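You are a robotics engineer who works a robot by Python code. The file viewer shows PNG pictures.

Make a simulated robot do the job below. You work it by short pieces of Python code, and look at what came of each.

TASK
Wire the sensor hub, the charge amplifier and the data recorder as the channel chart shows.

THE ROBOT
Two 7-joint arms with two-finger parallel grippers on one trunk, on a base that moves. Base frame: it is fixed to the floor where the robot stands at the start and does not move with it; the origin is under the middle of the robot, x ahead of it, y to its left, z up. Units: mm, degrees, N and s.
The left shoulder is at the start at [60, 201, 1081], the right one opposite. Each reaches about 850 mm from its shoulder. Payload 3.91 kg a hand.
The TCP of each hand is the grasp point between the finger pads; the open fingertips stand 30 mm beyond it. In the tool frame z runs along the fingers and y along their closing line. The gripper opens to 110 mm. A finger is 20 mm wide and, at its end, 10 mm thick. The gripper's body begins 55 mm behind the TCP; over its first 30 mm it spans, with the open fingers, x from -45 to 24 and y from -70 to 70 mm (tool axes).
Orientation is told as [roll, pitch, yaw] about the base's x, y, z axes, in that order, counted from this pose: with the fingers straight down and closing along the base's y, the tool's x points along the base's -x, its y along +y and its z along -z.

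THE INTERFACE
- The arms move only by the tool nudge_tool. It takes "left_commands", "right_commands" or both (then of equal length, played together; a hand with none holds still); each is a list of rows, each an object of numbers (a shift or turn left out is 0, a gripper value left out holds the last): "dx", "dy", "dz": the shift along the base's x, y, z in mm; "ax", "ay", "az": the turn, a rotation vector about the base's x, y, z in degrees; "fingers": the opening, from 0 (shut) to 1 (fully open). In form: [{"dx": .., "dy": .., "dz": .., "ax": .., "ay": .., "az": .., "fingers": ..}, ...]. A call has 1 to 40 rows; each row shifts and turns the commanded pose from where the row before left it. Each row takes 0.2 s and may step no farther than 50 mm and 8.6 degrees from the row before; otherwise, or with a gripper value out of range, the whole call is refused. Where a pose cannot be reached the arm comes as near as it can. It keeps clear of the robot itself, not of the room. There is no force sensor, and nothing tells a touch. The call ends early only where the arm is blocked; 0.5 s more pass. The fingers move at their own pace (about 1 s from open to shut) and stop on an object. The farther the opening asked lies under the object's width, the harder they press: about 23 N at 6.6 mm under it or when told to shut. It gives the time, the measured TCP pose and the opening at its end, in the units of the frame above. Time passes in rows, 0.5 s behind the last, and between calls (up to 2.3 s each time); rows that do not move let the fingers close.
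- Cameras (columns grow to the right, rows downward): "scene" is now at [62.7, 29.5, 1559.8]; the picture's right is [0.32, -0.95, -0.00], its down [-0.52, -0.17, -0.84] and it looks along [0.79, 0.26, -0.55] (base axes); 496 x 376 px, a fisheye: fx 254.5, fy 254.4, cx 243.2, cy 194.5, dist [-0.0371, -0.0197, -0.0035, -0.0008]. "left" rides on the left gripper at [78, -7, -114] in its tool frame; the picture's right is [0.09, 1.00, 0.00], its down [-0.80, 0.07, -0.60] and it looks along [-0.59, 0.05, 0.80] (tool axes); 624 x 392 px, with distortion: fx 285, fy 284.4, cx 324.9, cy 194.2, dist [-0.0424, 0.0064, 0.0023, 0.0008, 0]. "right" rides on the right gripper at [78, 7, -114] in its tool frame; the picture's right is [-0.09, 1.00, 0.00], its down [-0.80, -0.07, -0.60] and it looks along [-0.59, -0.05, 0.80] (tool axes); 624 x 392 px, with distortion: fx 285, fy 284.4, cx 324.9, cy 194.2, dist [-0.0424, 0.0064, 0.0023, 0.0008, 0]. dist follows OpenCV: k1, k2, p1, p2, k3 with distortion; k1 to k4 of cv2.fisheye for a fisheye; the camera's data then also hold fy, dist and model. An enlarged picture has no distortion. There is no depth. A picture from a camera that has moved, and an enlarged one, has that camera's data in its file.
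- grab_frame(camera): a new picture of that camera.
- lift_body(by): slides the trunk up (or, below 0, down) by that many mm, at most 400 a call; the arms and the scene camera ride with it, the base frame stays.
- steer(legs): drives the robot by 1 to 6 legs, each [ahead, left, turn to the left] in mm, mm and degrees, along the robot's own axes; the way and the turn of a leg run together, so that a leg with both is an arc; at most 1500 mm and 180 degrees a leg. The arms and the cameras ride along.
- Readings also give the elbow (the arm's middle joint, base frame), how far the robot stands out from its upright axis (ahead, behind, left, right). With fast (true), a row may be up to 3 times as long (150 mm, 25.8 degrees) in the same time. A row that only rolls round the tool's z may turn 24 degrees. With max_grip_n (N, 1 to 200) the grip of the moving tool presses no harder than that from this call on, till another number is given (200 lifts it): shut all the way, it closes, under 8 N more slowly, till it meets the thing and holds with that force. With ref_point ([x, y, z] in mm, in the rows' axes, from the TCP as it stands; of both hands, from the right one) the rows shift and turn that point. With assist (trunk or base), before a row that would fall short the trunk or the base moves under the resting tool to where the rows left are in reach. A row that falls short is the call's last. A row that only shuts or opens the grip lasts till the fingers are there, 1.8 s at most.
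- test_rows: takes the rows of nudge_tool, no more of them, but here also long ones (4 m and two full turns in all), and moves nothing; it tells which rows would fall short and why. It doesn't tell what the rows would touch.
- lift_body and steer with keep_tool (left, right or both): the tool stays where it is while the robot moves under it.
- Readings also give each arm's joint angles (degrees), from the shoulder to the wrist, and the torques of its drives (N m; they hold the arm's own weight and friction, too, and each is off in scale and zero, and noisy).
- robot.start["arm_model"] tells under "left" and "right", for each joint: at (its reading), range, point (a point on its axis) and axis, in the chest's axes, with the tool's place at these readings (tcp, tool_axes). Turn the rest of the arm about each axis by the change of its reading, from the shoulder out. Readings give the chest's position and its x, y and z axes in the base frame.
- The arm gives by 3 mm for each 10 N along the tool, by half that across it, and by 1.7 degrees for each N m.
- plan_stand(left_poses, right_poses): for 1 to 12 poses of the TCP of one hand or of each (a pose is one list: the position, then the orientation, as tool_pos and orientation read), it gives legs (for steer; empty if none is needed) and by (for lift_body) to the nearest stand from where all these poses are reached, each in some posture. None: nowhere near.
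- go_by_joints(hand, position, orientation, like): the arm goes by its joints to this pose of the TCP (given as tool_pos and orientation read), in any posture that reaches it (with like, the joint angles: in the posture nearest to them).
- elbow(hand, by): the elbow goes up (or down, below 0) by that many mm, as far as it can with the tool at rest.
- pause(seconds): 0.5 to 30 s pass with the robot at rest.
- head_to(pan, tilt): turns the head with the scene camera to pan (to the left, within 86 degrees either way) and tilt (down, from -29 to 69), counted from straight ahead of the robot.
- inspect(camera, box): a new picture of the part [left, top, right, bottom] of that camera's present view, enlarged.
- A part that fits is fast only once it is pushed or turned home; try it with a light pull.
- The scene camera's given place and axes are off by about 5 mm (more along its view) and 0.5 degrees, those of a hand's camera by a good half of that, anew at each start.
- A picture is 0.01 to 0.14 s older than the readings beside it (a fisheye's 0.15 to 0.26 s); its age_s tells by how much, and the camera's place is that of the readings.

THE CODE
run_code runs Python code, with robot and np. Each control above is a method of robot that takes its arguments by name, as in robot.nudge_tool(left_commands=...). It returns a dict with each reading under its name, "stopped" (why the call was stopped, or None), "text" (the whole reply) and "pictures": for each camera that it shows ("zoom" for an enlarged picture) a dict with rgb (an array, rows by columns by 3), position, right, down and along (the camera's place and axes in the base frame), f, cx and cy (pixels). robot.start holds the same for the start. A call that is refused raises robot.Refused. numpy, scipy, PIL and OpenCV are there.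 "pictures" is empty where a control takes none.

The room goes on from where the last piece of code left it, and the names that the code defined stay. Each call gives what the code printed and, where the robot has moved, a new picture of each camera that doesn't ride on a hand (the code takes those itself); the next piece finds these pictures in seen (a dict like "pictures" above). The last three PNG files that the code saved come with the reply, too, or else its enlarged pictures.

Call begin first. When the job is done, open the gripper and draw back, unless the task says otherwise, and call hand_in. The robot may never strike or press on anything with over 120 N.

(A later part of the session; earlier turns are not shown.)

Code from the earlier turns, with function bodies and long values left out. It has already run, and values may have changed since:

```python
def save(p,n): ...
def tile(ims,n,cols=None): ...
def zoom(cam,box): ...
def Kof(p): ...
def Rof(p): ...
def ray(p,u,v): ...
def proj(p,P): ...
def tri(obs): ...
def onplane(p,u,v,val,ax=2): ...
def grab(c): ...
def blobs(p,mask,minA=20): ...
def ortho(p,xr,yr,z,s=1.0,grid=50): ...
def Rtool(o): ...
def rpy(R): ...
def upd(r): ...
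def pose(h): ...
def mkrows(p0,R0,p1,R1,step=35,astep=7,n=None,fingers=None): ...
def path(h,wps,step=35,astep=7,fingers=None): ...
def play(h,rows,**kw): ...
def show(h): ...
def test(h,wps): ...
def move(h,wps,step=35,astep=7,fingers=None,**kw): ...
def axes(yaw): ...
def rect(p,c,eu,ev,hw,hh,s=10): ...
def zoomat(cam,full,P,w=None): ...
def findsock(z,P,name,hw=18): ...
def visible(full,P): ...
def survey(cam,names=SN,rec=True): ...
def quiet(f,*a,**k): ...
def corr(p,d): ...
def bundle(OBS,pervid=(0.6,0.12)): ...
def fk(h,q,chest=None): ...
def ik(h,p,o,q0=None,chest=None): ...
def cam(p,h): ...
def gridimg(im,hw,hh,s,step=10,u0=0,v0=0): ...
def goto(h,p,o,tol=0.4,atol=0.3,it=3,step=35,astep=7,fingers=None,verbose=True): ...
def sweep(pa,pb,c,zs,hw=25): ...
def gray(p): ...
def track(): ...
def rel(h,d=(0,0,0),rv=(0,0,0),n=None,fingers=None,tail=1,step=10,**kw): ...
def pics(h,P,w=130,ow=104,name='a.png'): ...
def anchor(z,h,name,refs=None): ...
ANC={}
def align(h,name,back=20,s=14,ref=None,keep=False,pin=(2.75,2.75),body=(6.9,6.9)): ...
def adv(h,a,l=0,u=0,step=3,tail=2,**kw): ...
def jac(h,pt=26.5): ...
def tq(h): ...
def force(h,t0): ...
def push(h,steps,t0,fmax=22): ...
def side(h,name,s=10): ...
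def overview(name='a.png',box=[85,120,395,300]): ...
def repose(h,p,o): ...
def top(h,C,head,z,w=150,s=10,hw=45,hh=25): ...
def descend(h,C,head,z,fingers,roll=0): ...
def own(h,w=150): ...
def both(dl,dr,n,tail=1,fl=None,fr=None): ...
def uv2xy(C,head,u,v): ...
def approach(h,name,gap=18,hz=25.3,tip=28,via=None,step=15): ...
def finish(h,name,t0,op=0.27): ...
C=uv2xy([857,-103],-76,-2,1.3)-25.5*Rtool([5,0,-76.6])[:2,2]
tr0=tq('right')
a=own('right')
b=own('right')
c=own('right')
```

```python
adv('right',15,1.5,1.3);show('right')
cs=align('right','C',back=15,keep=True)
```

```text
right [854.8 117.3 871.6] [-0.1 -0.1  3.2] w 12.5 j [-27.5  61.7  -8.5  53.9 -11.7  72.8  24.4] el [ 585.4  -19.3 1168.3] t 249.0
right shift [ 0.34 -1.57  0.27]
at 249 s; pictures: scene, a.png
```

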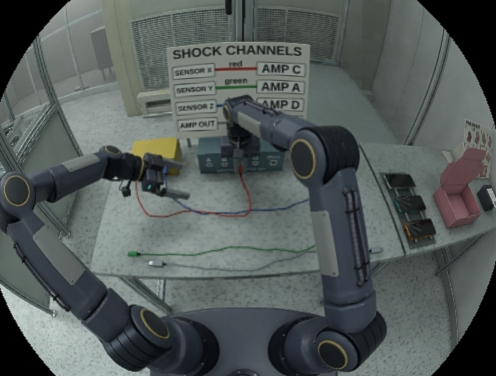

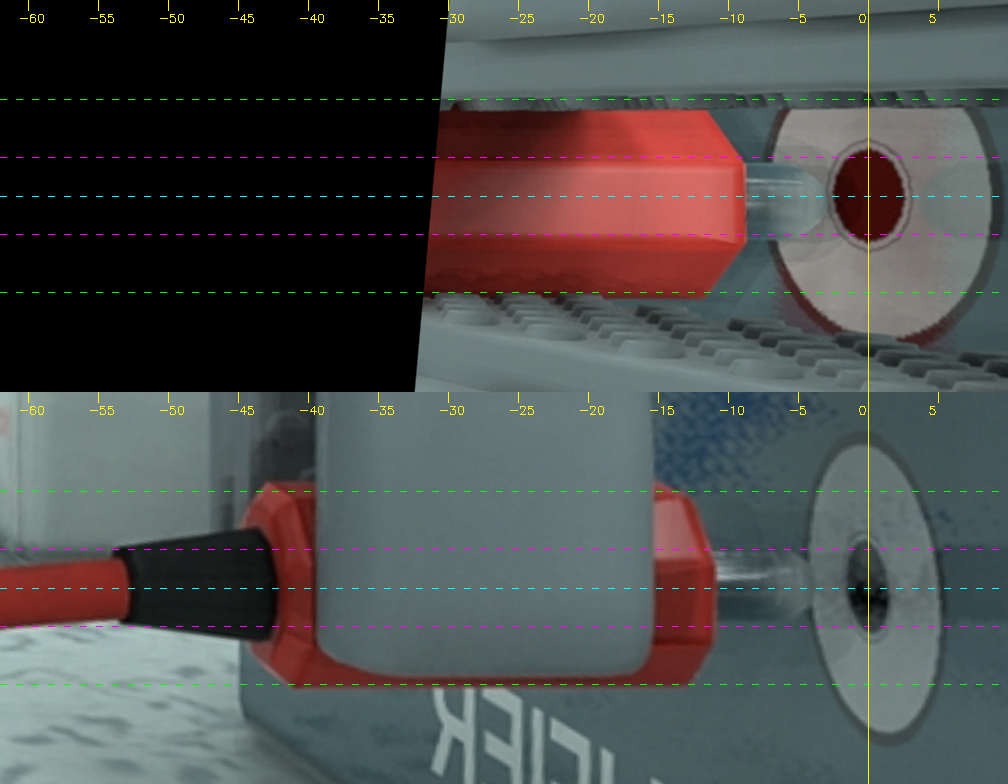

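```python
adv('right',1.5,0.5,0);t0=tq('right');v=[side('right','C')]
push('right',[2,2,2,2],t0,fmax=12);v.append(side('right','C'))
tile(v,'a.png',2)
```

```text
2 n,t,z [862.87  71.54 871.7 ] [-0.3, -0.3, 3.0] F [ 0.63  1.96 -1.89] dtq [-0.63  1.35  0.63  0.11  0.34 -0.31 -0.03] w 12.5
2 n,t,z [864.44  70.96 871.2 ] [-0.4, 0.0, 3.0] F [ 1.64  2.29 -1.41] dtq [-0.61  1.04  0.7  -0.44  0.32 -0.55 -0.06] w 12.5
2 n,t,z [866.86  71.22 871.6 ] [-0.4, 0.1, 3.0] F [ 3.19  2.03 -0.74] dtq [-0.37  0.65  0.42 -1.28  0.13 -0.84 -0.06] w 12.5
2 n,t,z [868.19  71.65 871.4 ] [-0.4, 0.3, 3.1] F [ 6.46  2.16 -1.19] dtq [ 0.08  0.33 -0.01 -2.14 -0.13 -1.55 -0.07] w 12.5
at 253 s; pictures: scene, a.png
```

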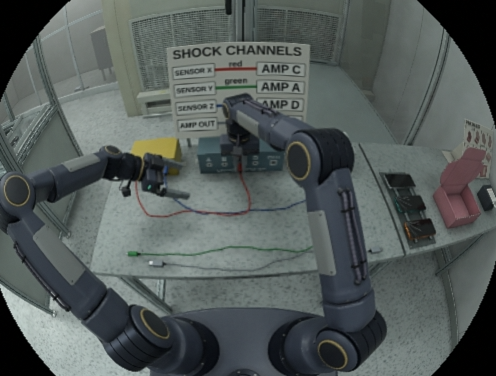

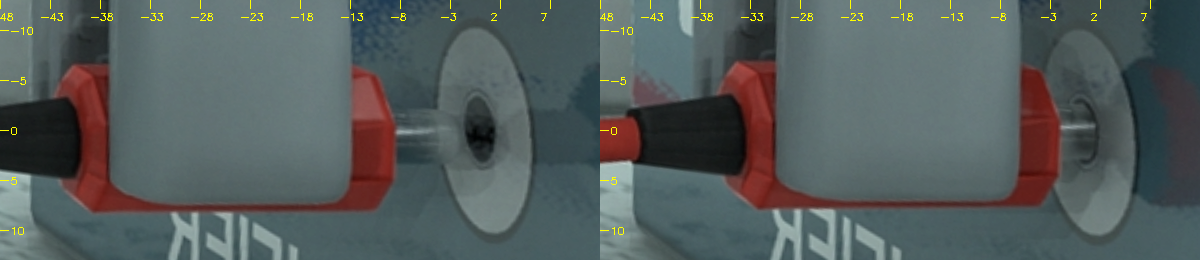

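```python
push('right',[1.5]*10,t0,fmax=16.5);v=[side('right','C'),own('right')]
tile(v,'a.png',2)
```

```text
1.5 n,t,z [868.39  71.64 871.4 ] [-0.4, 0.4, 3.1] F [ 7.04  2.22 -1.06] dtq [ 0.09  0.11 -0.07 -2.31 -0.17 -1.68 -0.08] w 12.5
1.5 n,t,z [869.2  71.9 873.2] [-0.4, 0.6, 3.0] F [ 9.29  2.32 -1.24] dtq [ 0.34  0.03 -0.3  -3.06 -0.35 -2.16 -0.08] w 12.5
1.5 n,t,z [868.63  70.63 872.  ] [-0.5, 0.8, 3.2] F [10.54  2.38 -1.82] dtq [ 0.59  0.03 -0.52 -3.19 -0.44 -2.44 -0.07] w 12.5
1.5 n,t,z [872.34  70.63 871.4 ] [-0.4, 0.5, 3.1] F [ 8.43  2.36 -1.39] dtq [ 0.36  0.31 -0.17 -2.78 -0.25 -1.98 -0.1 ] w 12.5
1.5 n,t,z [873.86  70.94 872.3 ] [-0.4, 0.5, 3.1] F [ 8.56  2.47 -1.18] dtq [ 0.14 -0.26 -0.16 -2.55 -0.24 -2.04 -0.06] w 12.5
1.5 n,t,z [874.26  70.92 872.4 ] [-0.5, 0.9, 3.1] F [11.52  2.5   0.42] dtq [ 0.29 -1.23 -0.44 -4.18 -0.49 -2.65 -0.05] w 12.5
1.5 n,t,z [874.26  70.92 872.5 ] [-0.5, 1.0, 3.1] F [14.2   2.86 -1.48] dtq [ 0.84 -0.52 -0.76 -4.49 -0.64 -3.26 -0.07] w 12.5
1.5 n,t,z [874.36  71.02 872.5 ] [-0.5, 1.1, 3.1] F [17.28  3.14 -2.04] dtq [ 1.28 -0.56 -1.07 -5.35 -0.85 -3.94 -0.08] w 12.5
at 261 s; pictures: scene, a.png
```

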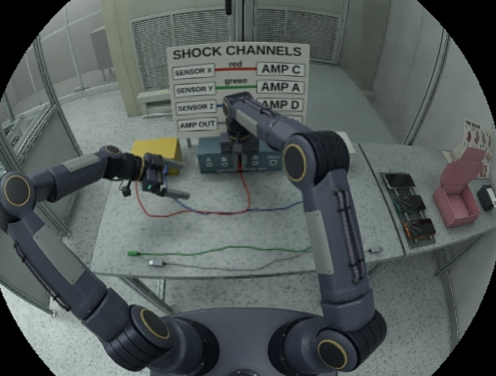

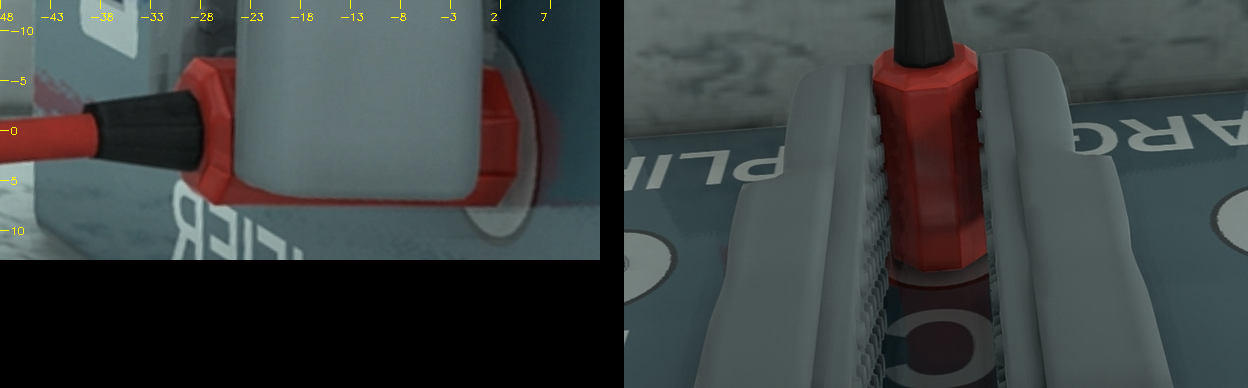

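```python
finish('right','C',t0)
move('right',[([760,-100,980],[0,0,0]),([720,-250,1010],[0,0,0])])
_=overview()
```

```text
-3 n,t,z [874.16  70.93 872.3 ] [-0.5, 0.6, 3.3] F [10.78  2.92 -3.16] dtq [ 0.46  0.3  -0.42 -2.5  -0.34 -2.57 -0.01] w 12.5
-2 n,t,z [874.05  70.83 872.2 ] [-0.3, 0.5, 3.2] F [ 7.19  1.16 -2.86] dtq [ 0.92  0.52 -0.57 -1.42 -0.39 -1.64 -0.01] w 12.5
-1.0 n,t,z [873.85  70.84 872.1 ] [-0.3, 0.0, 3.1] F [ 2.63  0.58 -2.39] dtq [ 0.46  0.82 -0.35 -0.05 -0.1  -0.62  0.03] w 12.5
-1.0 n,t,z [873.75  70.75 872.  ] [-0.2, -0.2, 3.2] F [ 0.26  0.   -1.58] dtq [ 0.37  0.71 -0.2   0.45 -0.01 -0.06  0.01] w 12.5
-1.0 n,t,z [873.65  70.75 871.9 ] [-0.2, -0.3, 3.2] F [-2.97 -0.61  0.75] dtq [-0.22 -0.15  0.01  0.82  0.15  0.68  0.03] w 12.5
1.2 n,t,z [873.74  70.65 872.1 ] [-0.1, -0.1, 3.3] F [ 1.25 -2.07  0.63] dtq [ 1.56 -0.08 -1.04 -1.05 -0.51 -0.04  0.  ] w 12.5
right [837.4 115.5 924.9] [-0.3  0.1  2.7] w 29.5 j [-29.9  55.8  -8.5  55.4 -11.6  77.8  25.4] el [ 564.1  -29.4 1199.3] t 269.0
right [ 719.7 -252.7 1013.5] [0.1 0.1 0.5] w 29.5 j [ -4.3  15.7 -17.7  82.2 -14.9  78.6 -10.3] el [ 413.6 -200.2 1279.1] t 272.0
at 272 s; pictures: scene, b.png, a.png
```

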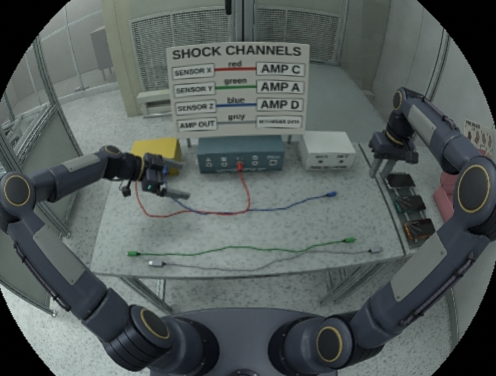

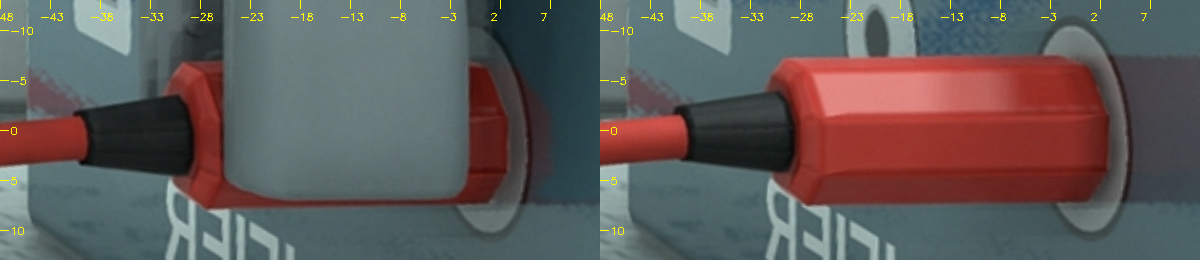

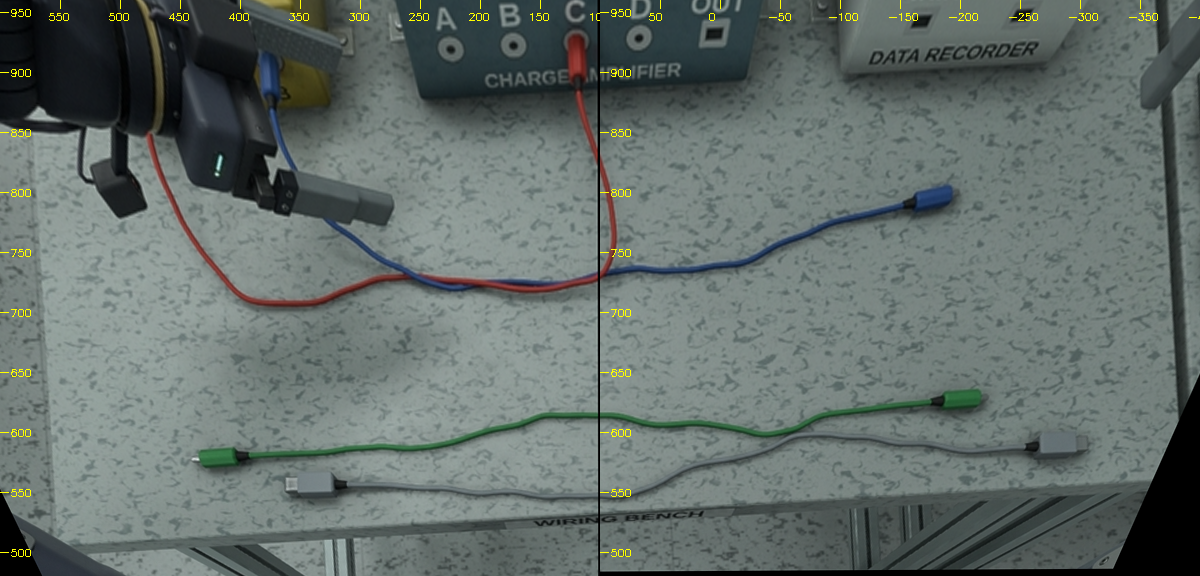

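```python
goto('left',[775,262,945],[0,-45,-72],it=0)
goto('right',[770,-190,960],[0,0,-76],it=0,fingers=0.28)
goto('right',[792,-175,880],[0,0,-76],it=0,step=15)
upd(robot.pause(seconds=0.5))
save(top('right',[792,-175],-76,807.5),'a.png')
```

```text
left [775.3 263.2 942.8] [  0.2 -45.1 -72. ] w 109.5 j [ 26.8  27.7  27.3  96.   15.8  48.2 -87.8] el [ 458.6  477.9 1229.4] t 272.8
right [ 768.6 -187.2  958.7] [ -0.3  -0.5 -76.3] w 30.6 j [-16.4  27.6 -28.   81.6  -8.1  70.7  70.7] el [ 477.  -155.7 1269.3] t 275.4
right [ 790.2 -174.3  881.3] [  0.3   0.  -76.1] w 30.6 j [-12.7  36.2 -26.4  83.6  -5.2  59.8  70.2] el [ 518.6 -145.8 1244. ] t 277.0
at 277 s; pictures: scene, a.png
```

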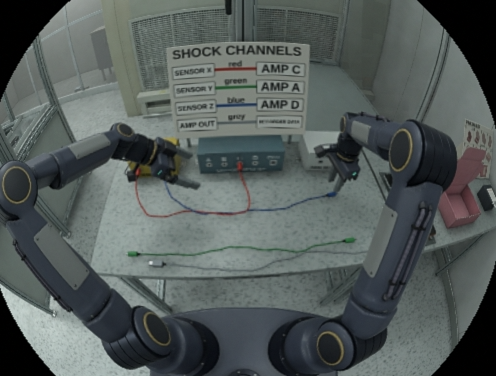

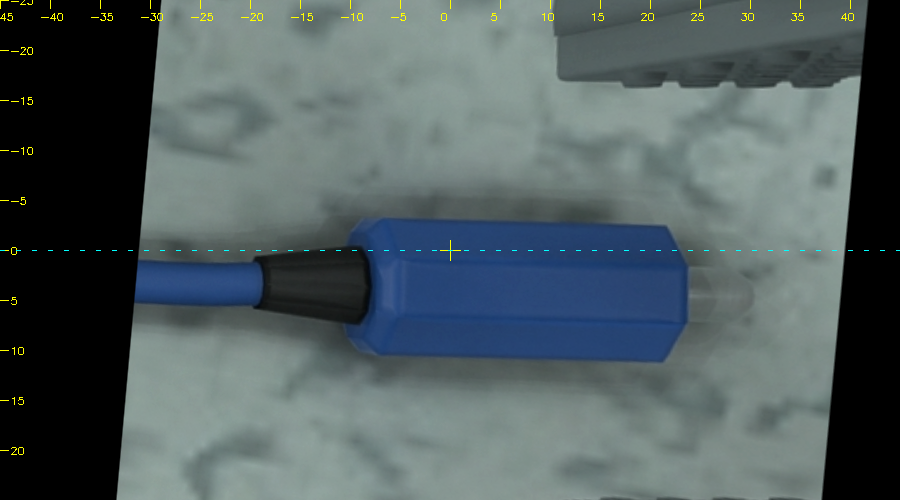

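```python
descend('right',uv2xy([792,-175],-76,0,3.8),-77.5,832.3,0.28)
a=own('right');rel('right',fingers=0,tail=3);b=own('right')
rel('right',[0,0,45],step=15);show('right');c=own('right')
tile([a,b,c],'a.png',2)
```

```text
right [ 788.9 -174.3  832.9] [ -0.2   0.1 -77.3] w 30.6 j [-10.4  40.5 -26.1  86.1  -3.9  53.1  70.5] el [ 538.7 -145.9 1228.9] t 279.9
right [ 790.  -173.6  877.6] [ -0.2   0.1 -77.3] w 12.6 j [-12.9  36.7 -26.8  83.6  -4.8  59.8  71.2] el [ 520.9 -145.9 1244.1] t 282.5
at 283 s; pictures: scene, a.png
```

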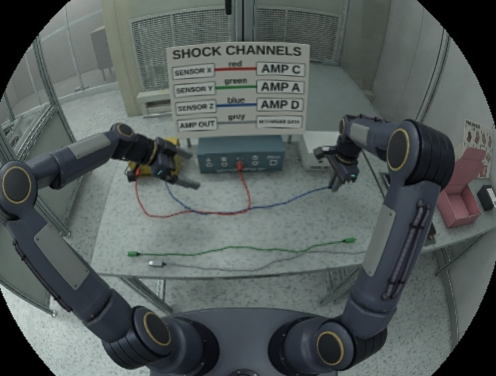

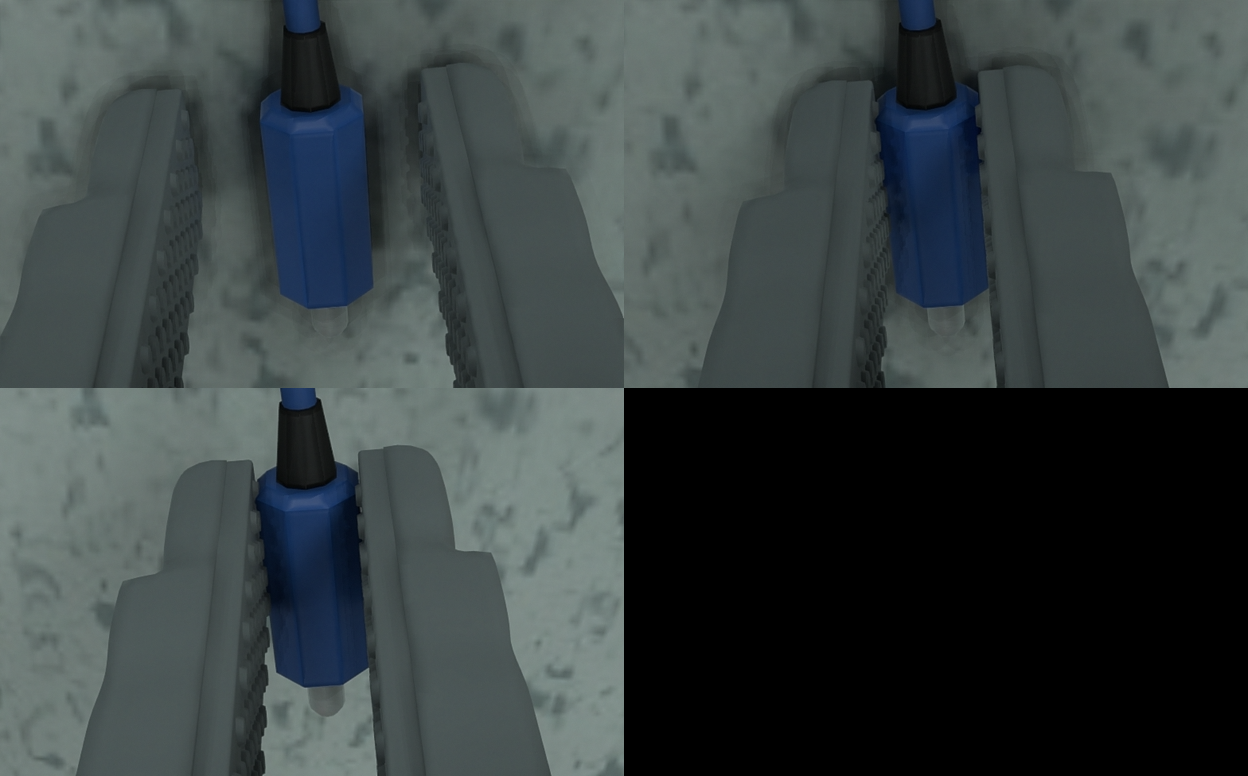

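```python
goto('right',[775,-80,890],[0,0,-15],it=0,step=12,astep=5)
approach('right','D',hz=25.3,gap=16,via=[805,55,890])
upd(robot.pause(seconds=0.5))
ANC.clear();cs=align('right','D',back=24)
tile([grab('left'),grab('right')],'b.png')
```

```text
right [773.9 -82.  891.5] [  0.2   0.2 -15.1] w 12.6 j [-14.9  34.4 -11.8  88.3 -15.1  60.5  28.2] el [ 507.6 -143.  1253. ] t 285.5
right [840.1  65.5 867.7] [ 0.  -0.2  3.2] w 12.6 j [-22.2  54.7  -5.2  64.8 -15.9  67.9  23. ] el [ 575.2  -69.3 1189.1] t 289.5
no good socket in right 59.78
right shift None
left shift [ 0.03 -0.32  0.88]
at 290 s; pictures: scene, a.png, b.png
```

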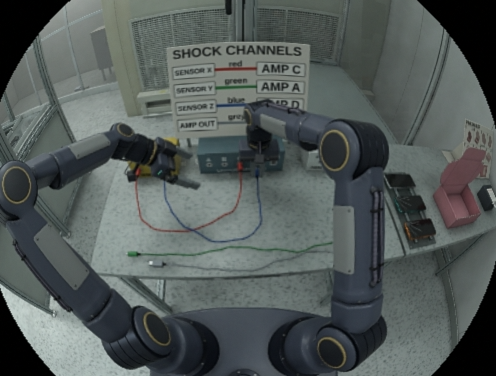

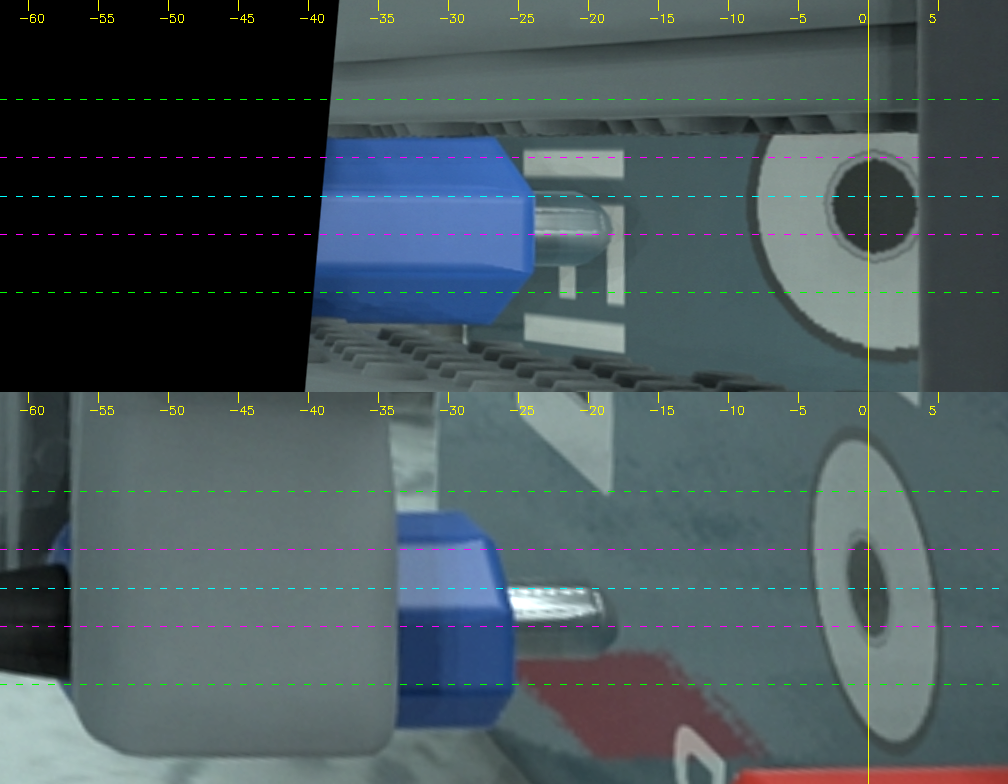

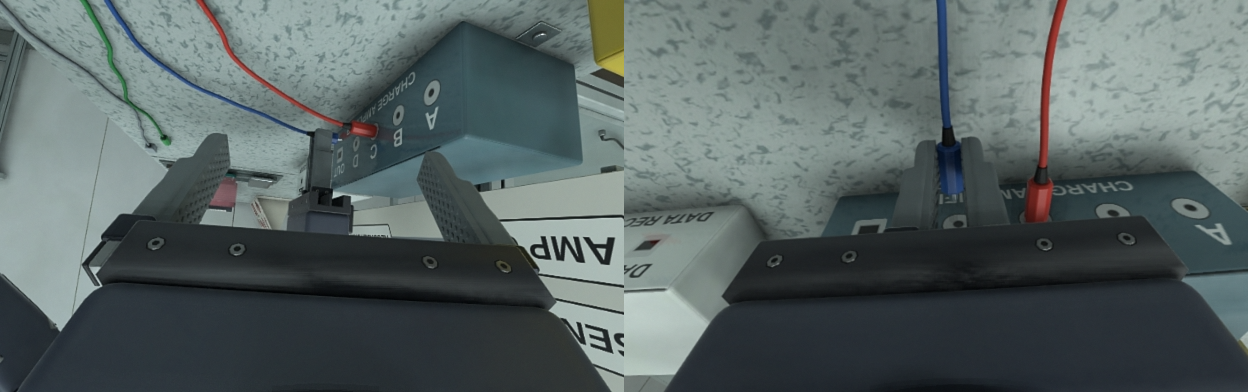

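```python
adv('right',13,1.6,2.4);show('right')
cs=align('right','D',back=15,keep=True)
```

```text
right [853.5  67.1 872.4] [ 0.  -0.2  3.2] w 12.6 j [-21.8  56.6  -5.1  60.3 -15.7  70.2  22.2] el [ 586.5  -60.5 1183.9] t 291.5
right shift [ 0.69 -1.13  0.55]
at 292 s; pictures: scene, a.png
```

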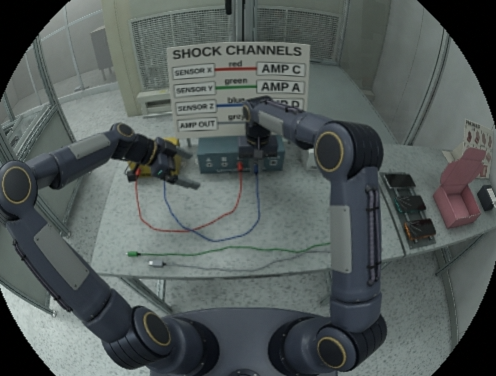

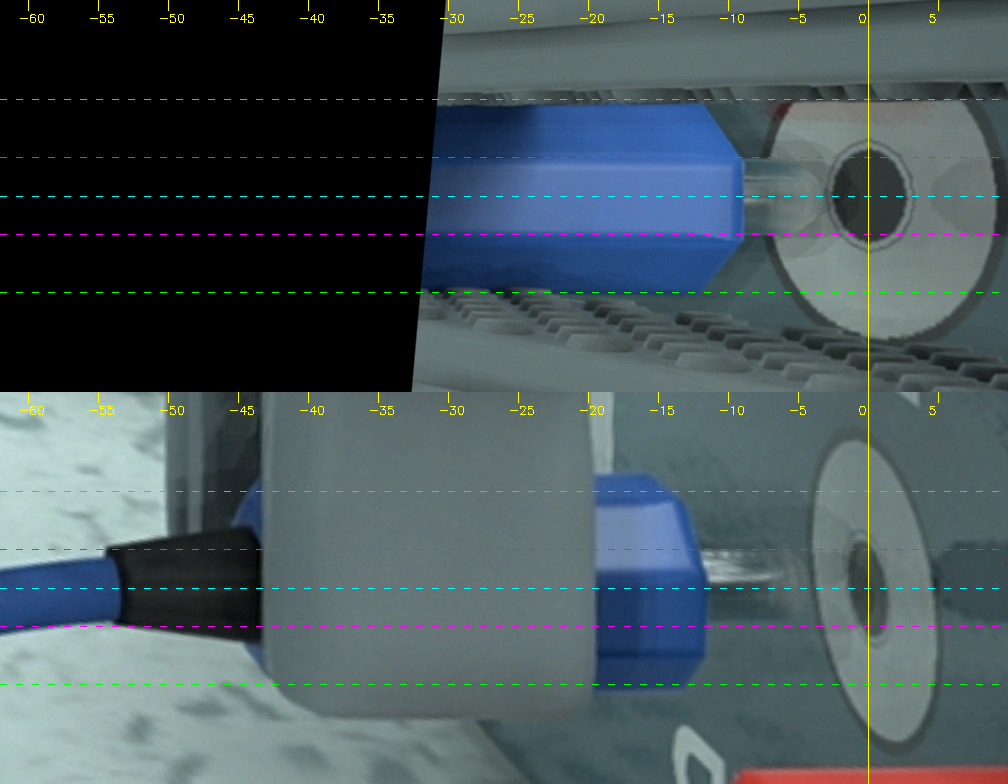

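```python
adv('right',2,0.1,-0.1);t0=tq('right');v=[side('right','D')]
push('right',[2,2,2,2],t0,fmax=12);v.append(side('right','D'))
tile(v,'a.png',2)
```

```text
2 n,t,z [859.71  20.94 871.4 ] [-0.1, -0.2, 3.2] F [-0.36  0.12  0.19] dtq [ 0.3   0.59  0.08 -0.45  0.08  0.1  -0.04] w 12.6
2 n,t,z [861.11  20.86 871.1 ] [0.1, -0.1, 3.4] F [ 1.52 -0.83  0.39] dtq [ 0.58 -0.22 -0.54 -0.86 -0.28 -0.24  0.01] w 12.6
2 n,t,z [863.61  20.73 872.2 ] [0.1, 0.0, 3.4] F [ 3.28 -1.08  0.76] dtq [ 0.75 -0.78 -0.85 -1.51 -0.47 -0.6   0.03] w 12.6
2 n,t,z [865.34  21.33 870.6 ] [0.1, 0.3, 3.3] F [5.14 0.3  0.7 ] dtq [ 0.1  -0.44 -0.36 -2.37 -0.35 -1.1   0.  ] w 12.6
at 296 s; pictures: scene, a.png
```

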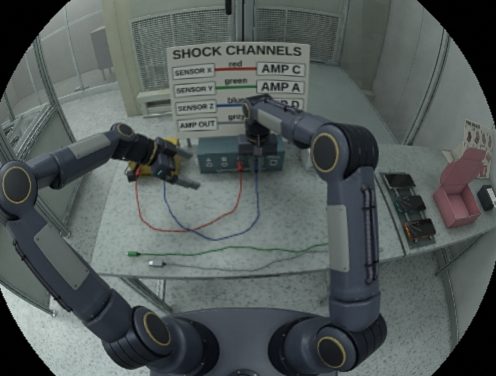

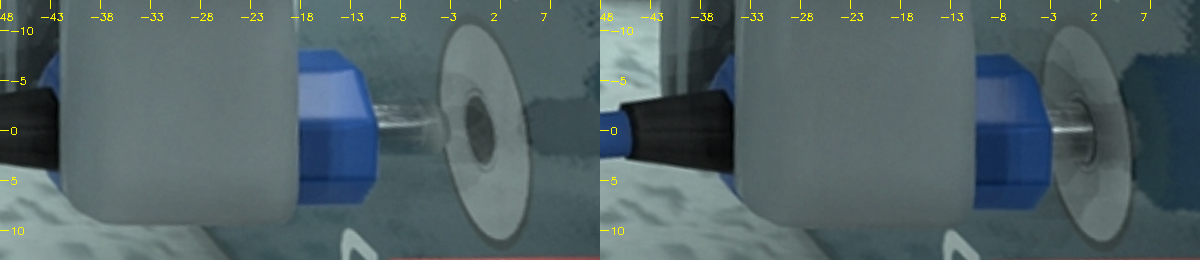

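```python
push('right',[1.5]*11,t0,fmax=16.5);v=[side('right','D'),own('right')]
tile(v,'a.png',2)
```

```text
1.5 n,t,z [865.64  21.32 870.2 ] [0.0, 0.5, 3.2] F [7.54 0.57 0.41] dtq [ 0.35 -0.66 -0.47 -3.08 -0.48 -1.64 -0.06] w 12.6
1.5 n,t,z [866.13  21.09 871.6 ] [-0.1, 0.5, 3.2] F [10.05  0.97 -2.4 ] dtq [ 0.74  0.36 -0.74 -2.99 -0.6  -2.23 -0.05] w 12.6
1.5 n,t,z [866.13  21.09 871.6 ] [-0.1, 0.5, 3.2] F [10.08  1.03 -2.27] dtq [ 0.72  0.09 -0.71 -2.91 -0.59 -2.25 -0.04] w 12.6
1.5 n,t,z [869.15  21.33 871.4 ] [0.1, 0.4, 3.3] F [ 8.58 -0.4  -2.18] dtq [ 1.37 -0.16 -1.19 -2.25 -0.75 -1.82  0.  ] w 12.6
1.5 n,t,z [870.44  21.06 871.  ] [0.1, 0.4, 3.3] F [ 8.38 -0.58 -1.36] dtq [ 1.27 -0.55 -1.24 -2.43 -0.77 -1.76  0.01] w 12.6
1.5 n,t,z [870.64  21.04 871.1 ] [0.1, 0.7, 3.2] F [12.93 -0.06 -2.01] dtq [ 1.65 -0.38 -1.5  -4.07 -1.01 -2.77  0.  ] w 12.6
1.5 n,t,z [870.74  21.14 871.2 ] [-0.1, 0.7, 3.3] F [15.89  1.23 -2.43] dtq [ 1.2  -0.39 -1.24 -4.92 -0.98 -3.52  0.01] w 12.6
1.5 n,t,z [870.94  21.03 871.2 ] [-0.1, 1.3, 3.3] F [20.94  0.64 -2.62] dtq [ 2.02 -1.59 -1.95 -6.18 -1.49 -4.59 -0.02] w 12.6
at 303 s; pictures: scene, a.png
```

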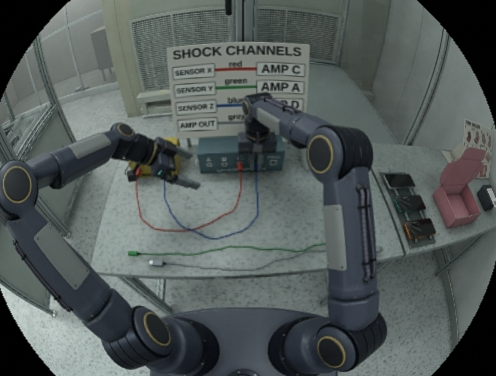

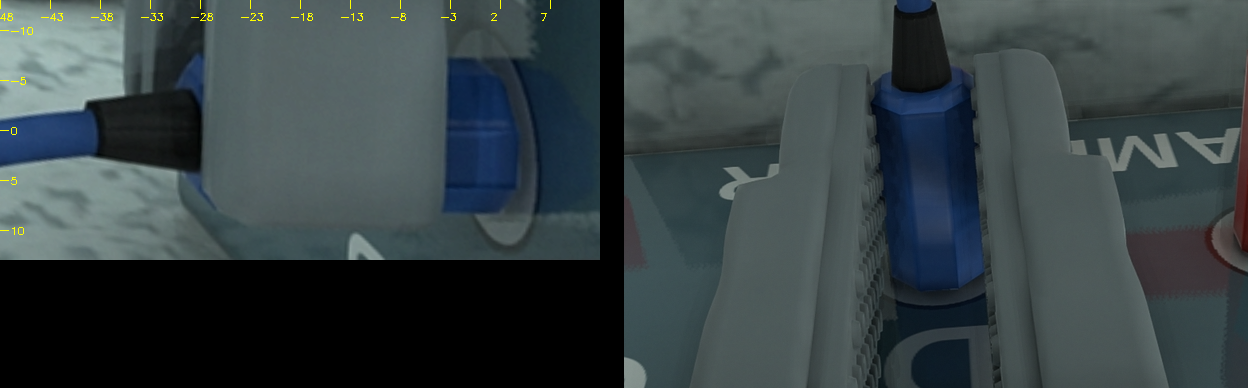

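```python
finish('right','D',t0)
move('right',[([760,-100,980],[0,0,0]),([720,-250,1010],[0,0,0])])
move('left',[([720,420,1010],[0,-20,-35]),([690,520,1020],[0,0,0])])
_=overview()
```

```text
-3 n,t,z [870.74  21.04 871.1 ] [0.1, 0.8, 3.4] F [13.6  0.  -2. ] dtq [ 1.5  -1.09 -1.52 -3.83 -1.06 -2.95  0.01] w 12.6
-2 n,t,z [870.63  20.94 870.9 ] [0.1, 0.3, 3.3] F [ 8.78 -0.38 -1.29] dtq [ 1.07 -0.7  -1.25 -2.51 -0.76 -1.87  0.03] w 12.6
-1.0 n,t,z [870.54  21.05 870.8 ] [0.0, 0.2, 3.2] F [3.77 0.5  0.48] dtq [-0.27 -1.02 -0.21 -1.18 -0.2  -0.87  0.02] w 12.6
-1.0 n,t,z [870.34  21.06 870.7 ] [0.0, 0.0, 3.1] F [0.29 1.07 1.28] dtq [-0.99 -0.7   0.32 -0.38  0.2  -0.16  0.03] w 12.6
-1.0 n,t,z [870.34  21.06 870.7 ] [0.1, -0.1, 3.2] F [-0.5  -0.27  1.52] dtq [-0.07 -0.77 -0.07 -0.31  0.    0.13  0.01] w 12.6
-1.0 n,t,z [870.13  20.97 870.6 ] [0.2, -0.4, 3.1] F [-4.29 -0.92  2.72] dtq [-0.48 -1.06  0.01  0.75  0.16  0.99  0.04] w 12.6
1.2 n,t,z [870.23  20.97 870.6 ] [0.0, -0.3, 3.2] F [-2.7  -0.88  2.06] dtq [-0.12 -0.46 -0.18  0.05  0.05  0.67  0.02] w 12.6
right [834.8  65.7 922.6] [0.1 0.2 3.2] w 29.8 j [-24.1  50.7  -4.9  62.  -15.2  75.3  22.8] el [ 562.   -69.4 1210.9] t 312.5
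right [ 717.1 -251.8 1014. ] [ 0.1  0.  -0.1] w 29.8 j [ -1.2  15.  -13.4  82.7 -16.4  78.9  -8.5] el [ 410.7 -207.  1279.3] t 315.3
left [ 691.1  519.  1021.4] [-0.5  0.4  0.1] w 109.5 j [ 19.3  12.9   3.5  80.  -19.9  82.1 -14.3] el [ 389.6  443.9 1275. ] t 318.4
at 318 s; pictures: scene, b.png, a.png
```

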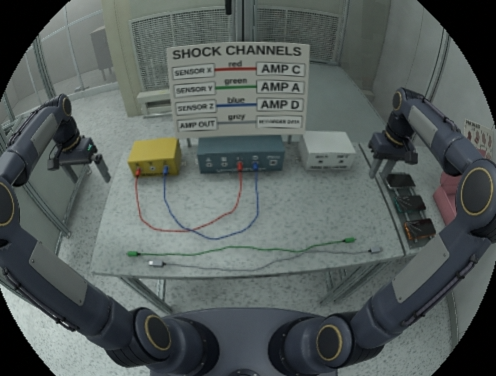

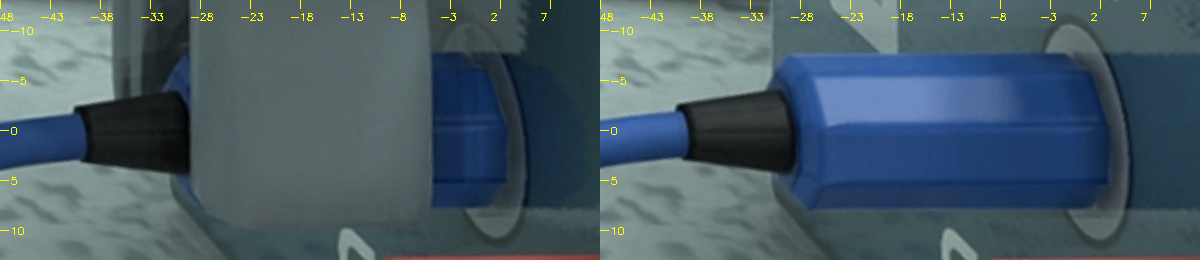

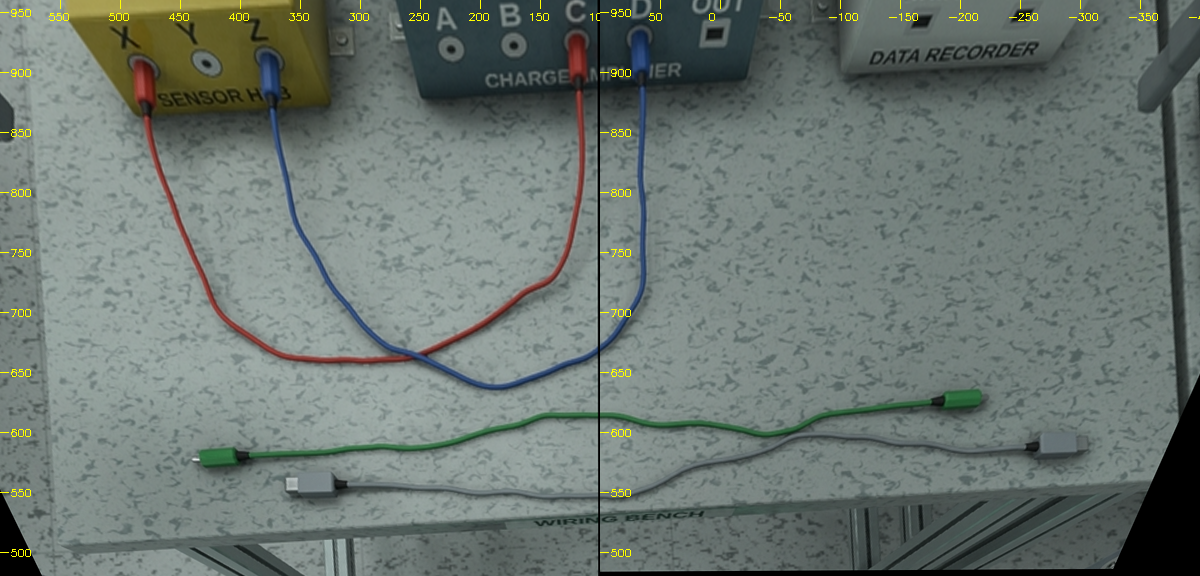

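```python
goto('left',[620,440,960],[0,0,92],it=0,fingers=0.28)
goto('left',[576,416,880],[0,0,92],it=0,step=15)
upd(robot.pause(seconds=0.5))
save(top('left',[576,416],92,807),'a.png')
```

```text
left [620.4 439.4 960.8] [ 0.4 -0.3 92. ] w 31.4 j [  9.4   2.3  -0.9 108.3 -21.7  67.6  89.5] el [ 331.3  425.1 1286.4] t 321.7
left [575.3 416.5 881.6] [ 0.1 -0.2 92. ] w 31.4 j [ 10.8   2.8  -2.7 125.3 -25.9  50.   94.6] el [ 335.5  427.7 1287.8] t 323.5
at 324 s; pictures: scene, a.png
```

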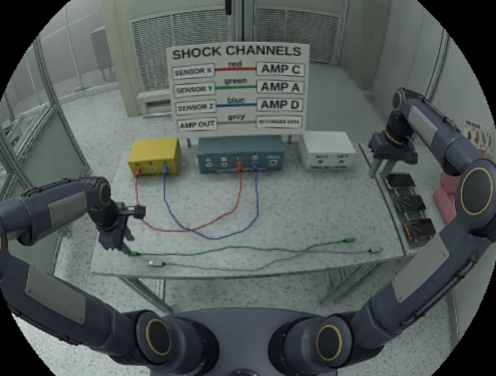

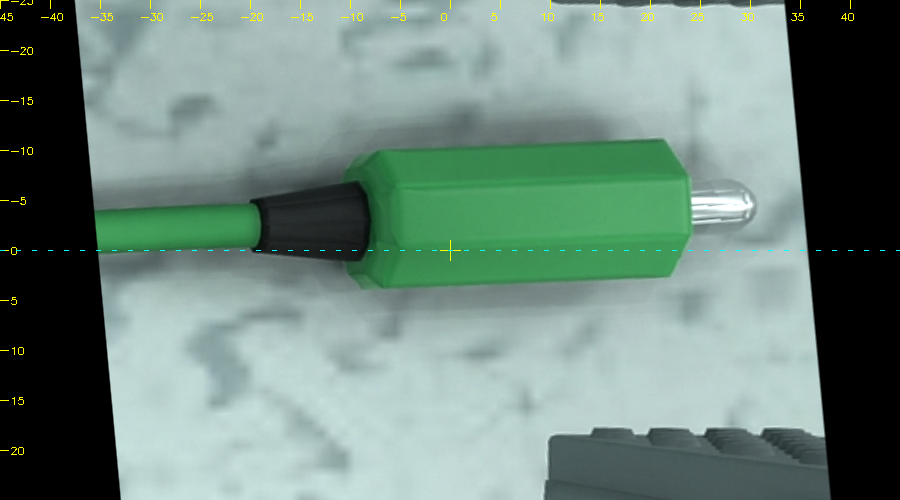

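```python
descend('left',uv2xy([576,416],92,2.2,-3.6),94.3,832,0.28)
a=own('left');rel('left',fingers=0,tail=3);b=own('left')
rel('left',[0,-5,45],step=15);show('left');c=own('left')
tile([a,b,c],'a.png',2)
```

```text
left [572.3 418.7 831.7] [ 0.   0.2 94. ] w 31.4 j [ 13.    9.8  -5.6 128.7 -29.3  38.6  97.9] el [ 375.   434.5 1281.1] t 326.2
left [571.4 414.5 878.6] [ 0.1  0.2 94. ] w 12.6 j [ 10.5   2.7  -3.4 126.3 -25.7  48.9  96.4] el [ 335.2  426.7 1288.9] t 329.0
at 329 s; pictures: scene, a.png
```

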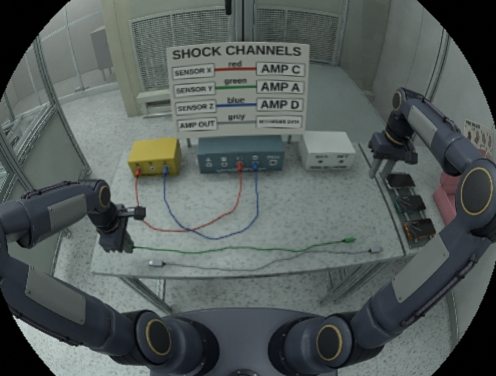

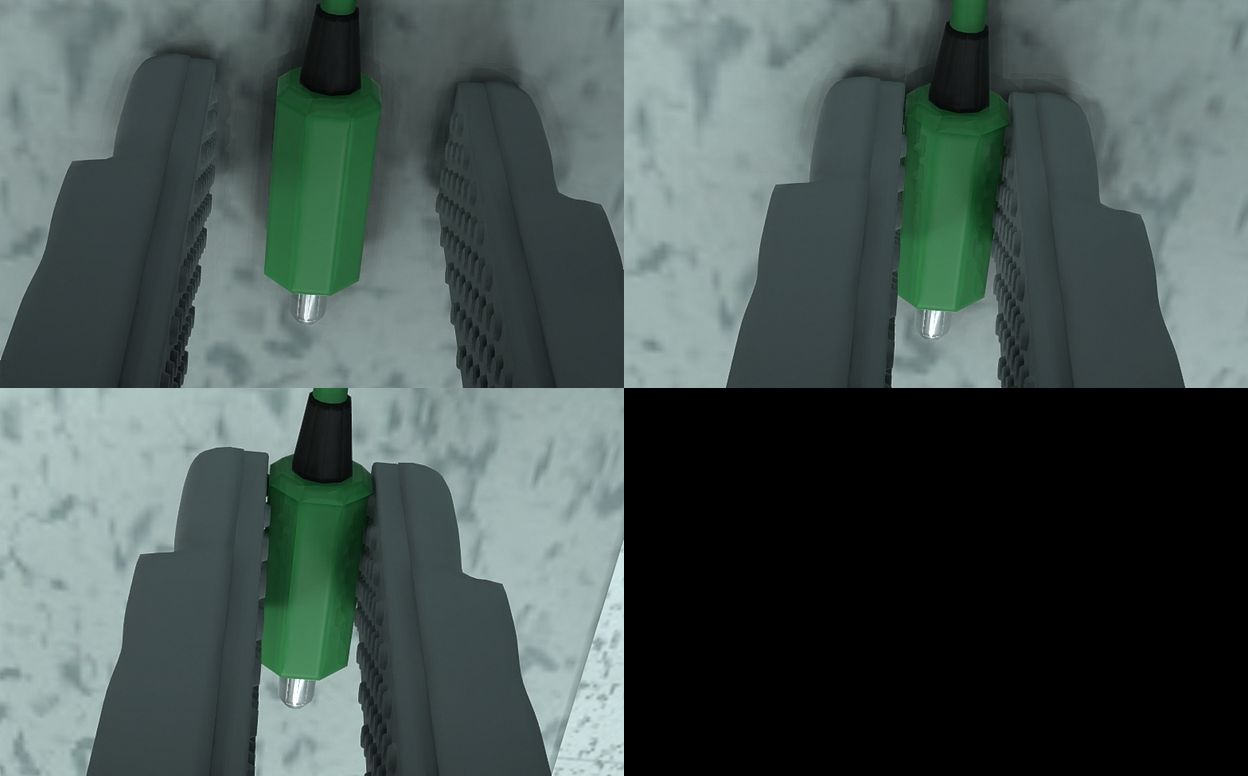

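```python
goto('left',[640,385,950],[0,0,70],it=0,step=12,astep=5)
approach('left','Y',hz=25.5,gap=16,via=[805,408,925],step=12)
_=overview('b.png')
move('right',[([730,0,990],[0,-30,55]),([775,215,945],[0,-45,78])],fingers=1)
upd(robot.pause(seconds=0.5))
ANC.clear();cs=align('left','Y',back=24)
```

```text
left [640.5 383.5 947.1] [-0.2  0.  70. ] w 12.6 j [  4.4   6.6   3.2 110.1 -22.8  64.4  78.5] el [ 359.5  421.5 1282.6] t 331.8
left [825.  412.4 870.4] [ 0.1 -0.2  3.4] w 12.6 j [ 13.8  41.   12.   72.7 -30.3  67.9  10. ] el [ 535.2  446.6 1192.5] t 337.2
right [778.8 214.8 945.6] [ -0.1 -45.2  78.1] w 109.3 j [-11.7  43.   20.2  87.5   8.2  32.6 -61.2] el [ 545.7 -135.  1220.6] t 340.9
left shift [0.39 0.7  0.41]
right shift [-1.14  0.12 -0.83]
at 341 s; pictures: scene, b.png, a.png
```

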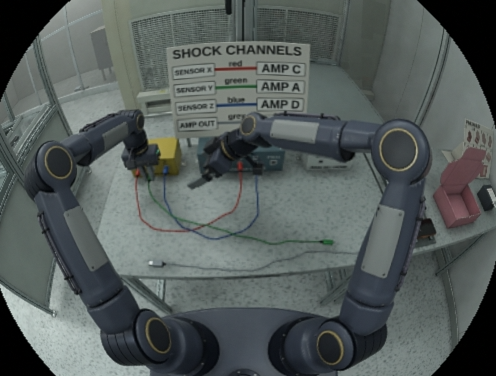

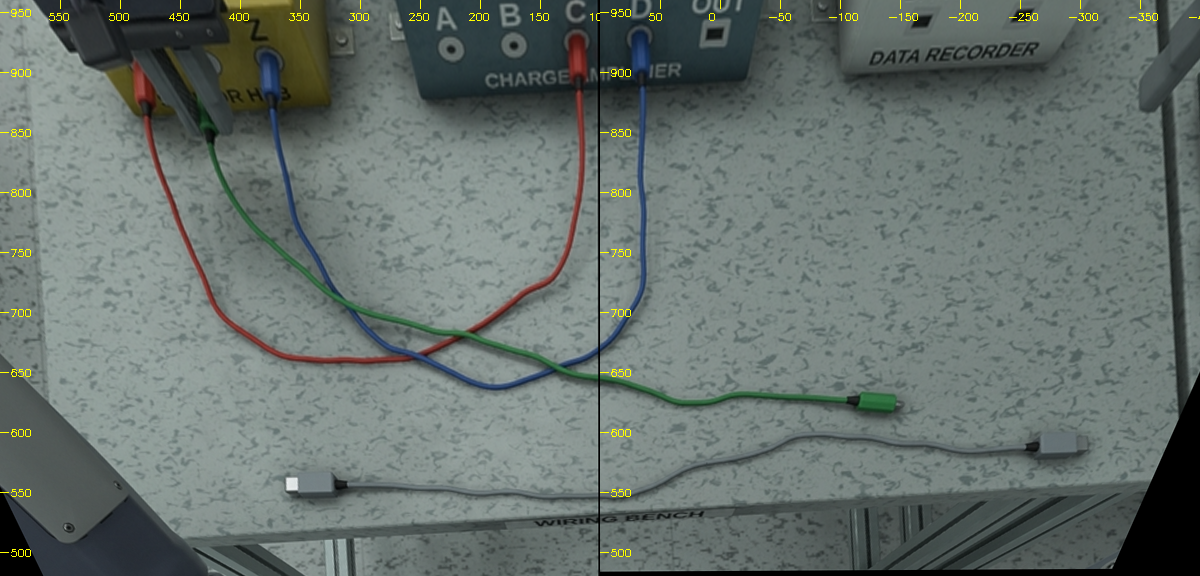

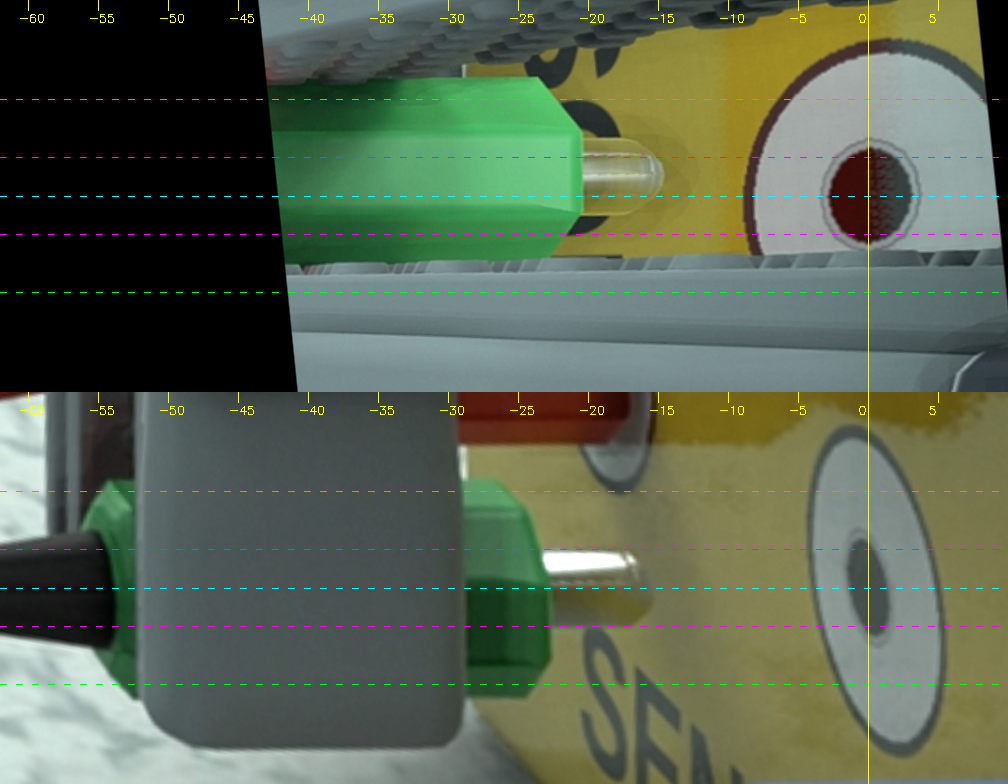

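```python
adv('left',11.5,-1.3,0);show('left')
cs=align('left','Y',back=15,keep=True)
```

```text
left [837.9 410.6 870.5] [-0.1 -0.1  3.4] w 12.6 j [ 13.   42.9  11.9  69.3 -30.2  69.3   9.8] el [ 546.3  439.7 1184.9] t 343.2
left shift [ 0.44 -0.    0.35]
at 343 s; pictures: scene, a.png
```

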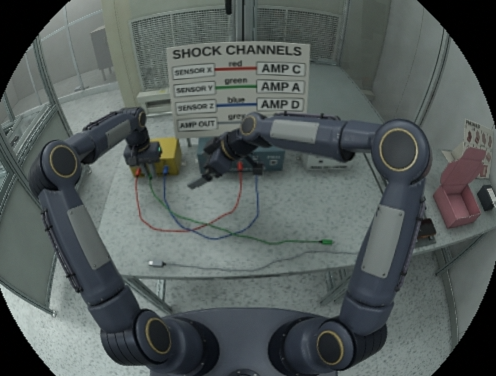

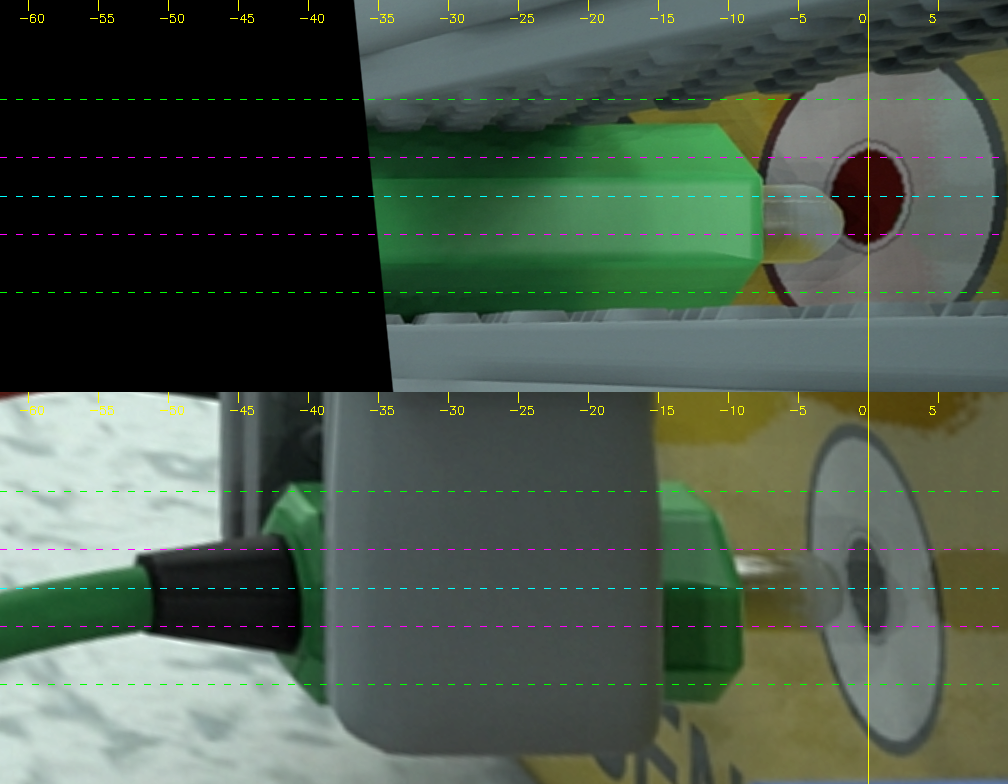

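```python
adv('left',0.3,1.4,-0.2);show('left')
cs=align('left','Y',back=15,keep=True)
```

```text
left [837.6 410.5 869.8] [-0.1 -0.1  3.4] w 12.6 j [ 13.1  42.9  11.9  69.3 -30.2  69.3   9.6] el [ 543.3  443.1 1184. ] t 343.9
left shift [-0.05 -0.7  -0.11]
at 344 s; pictures: scene, a.png
```

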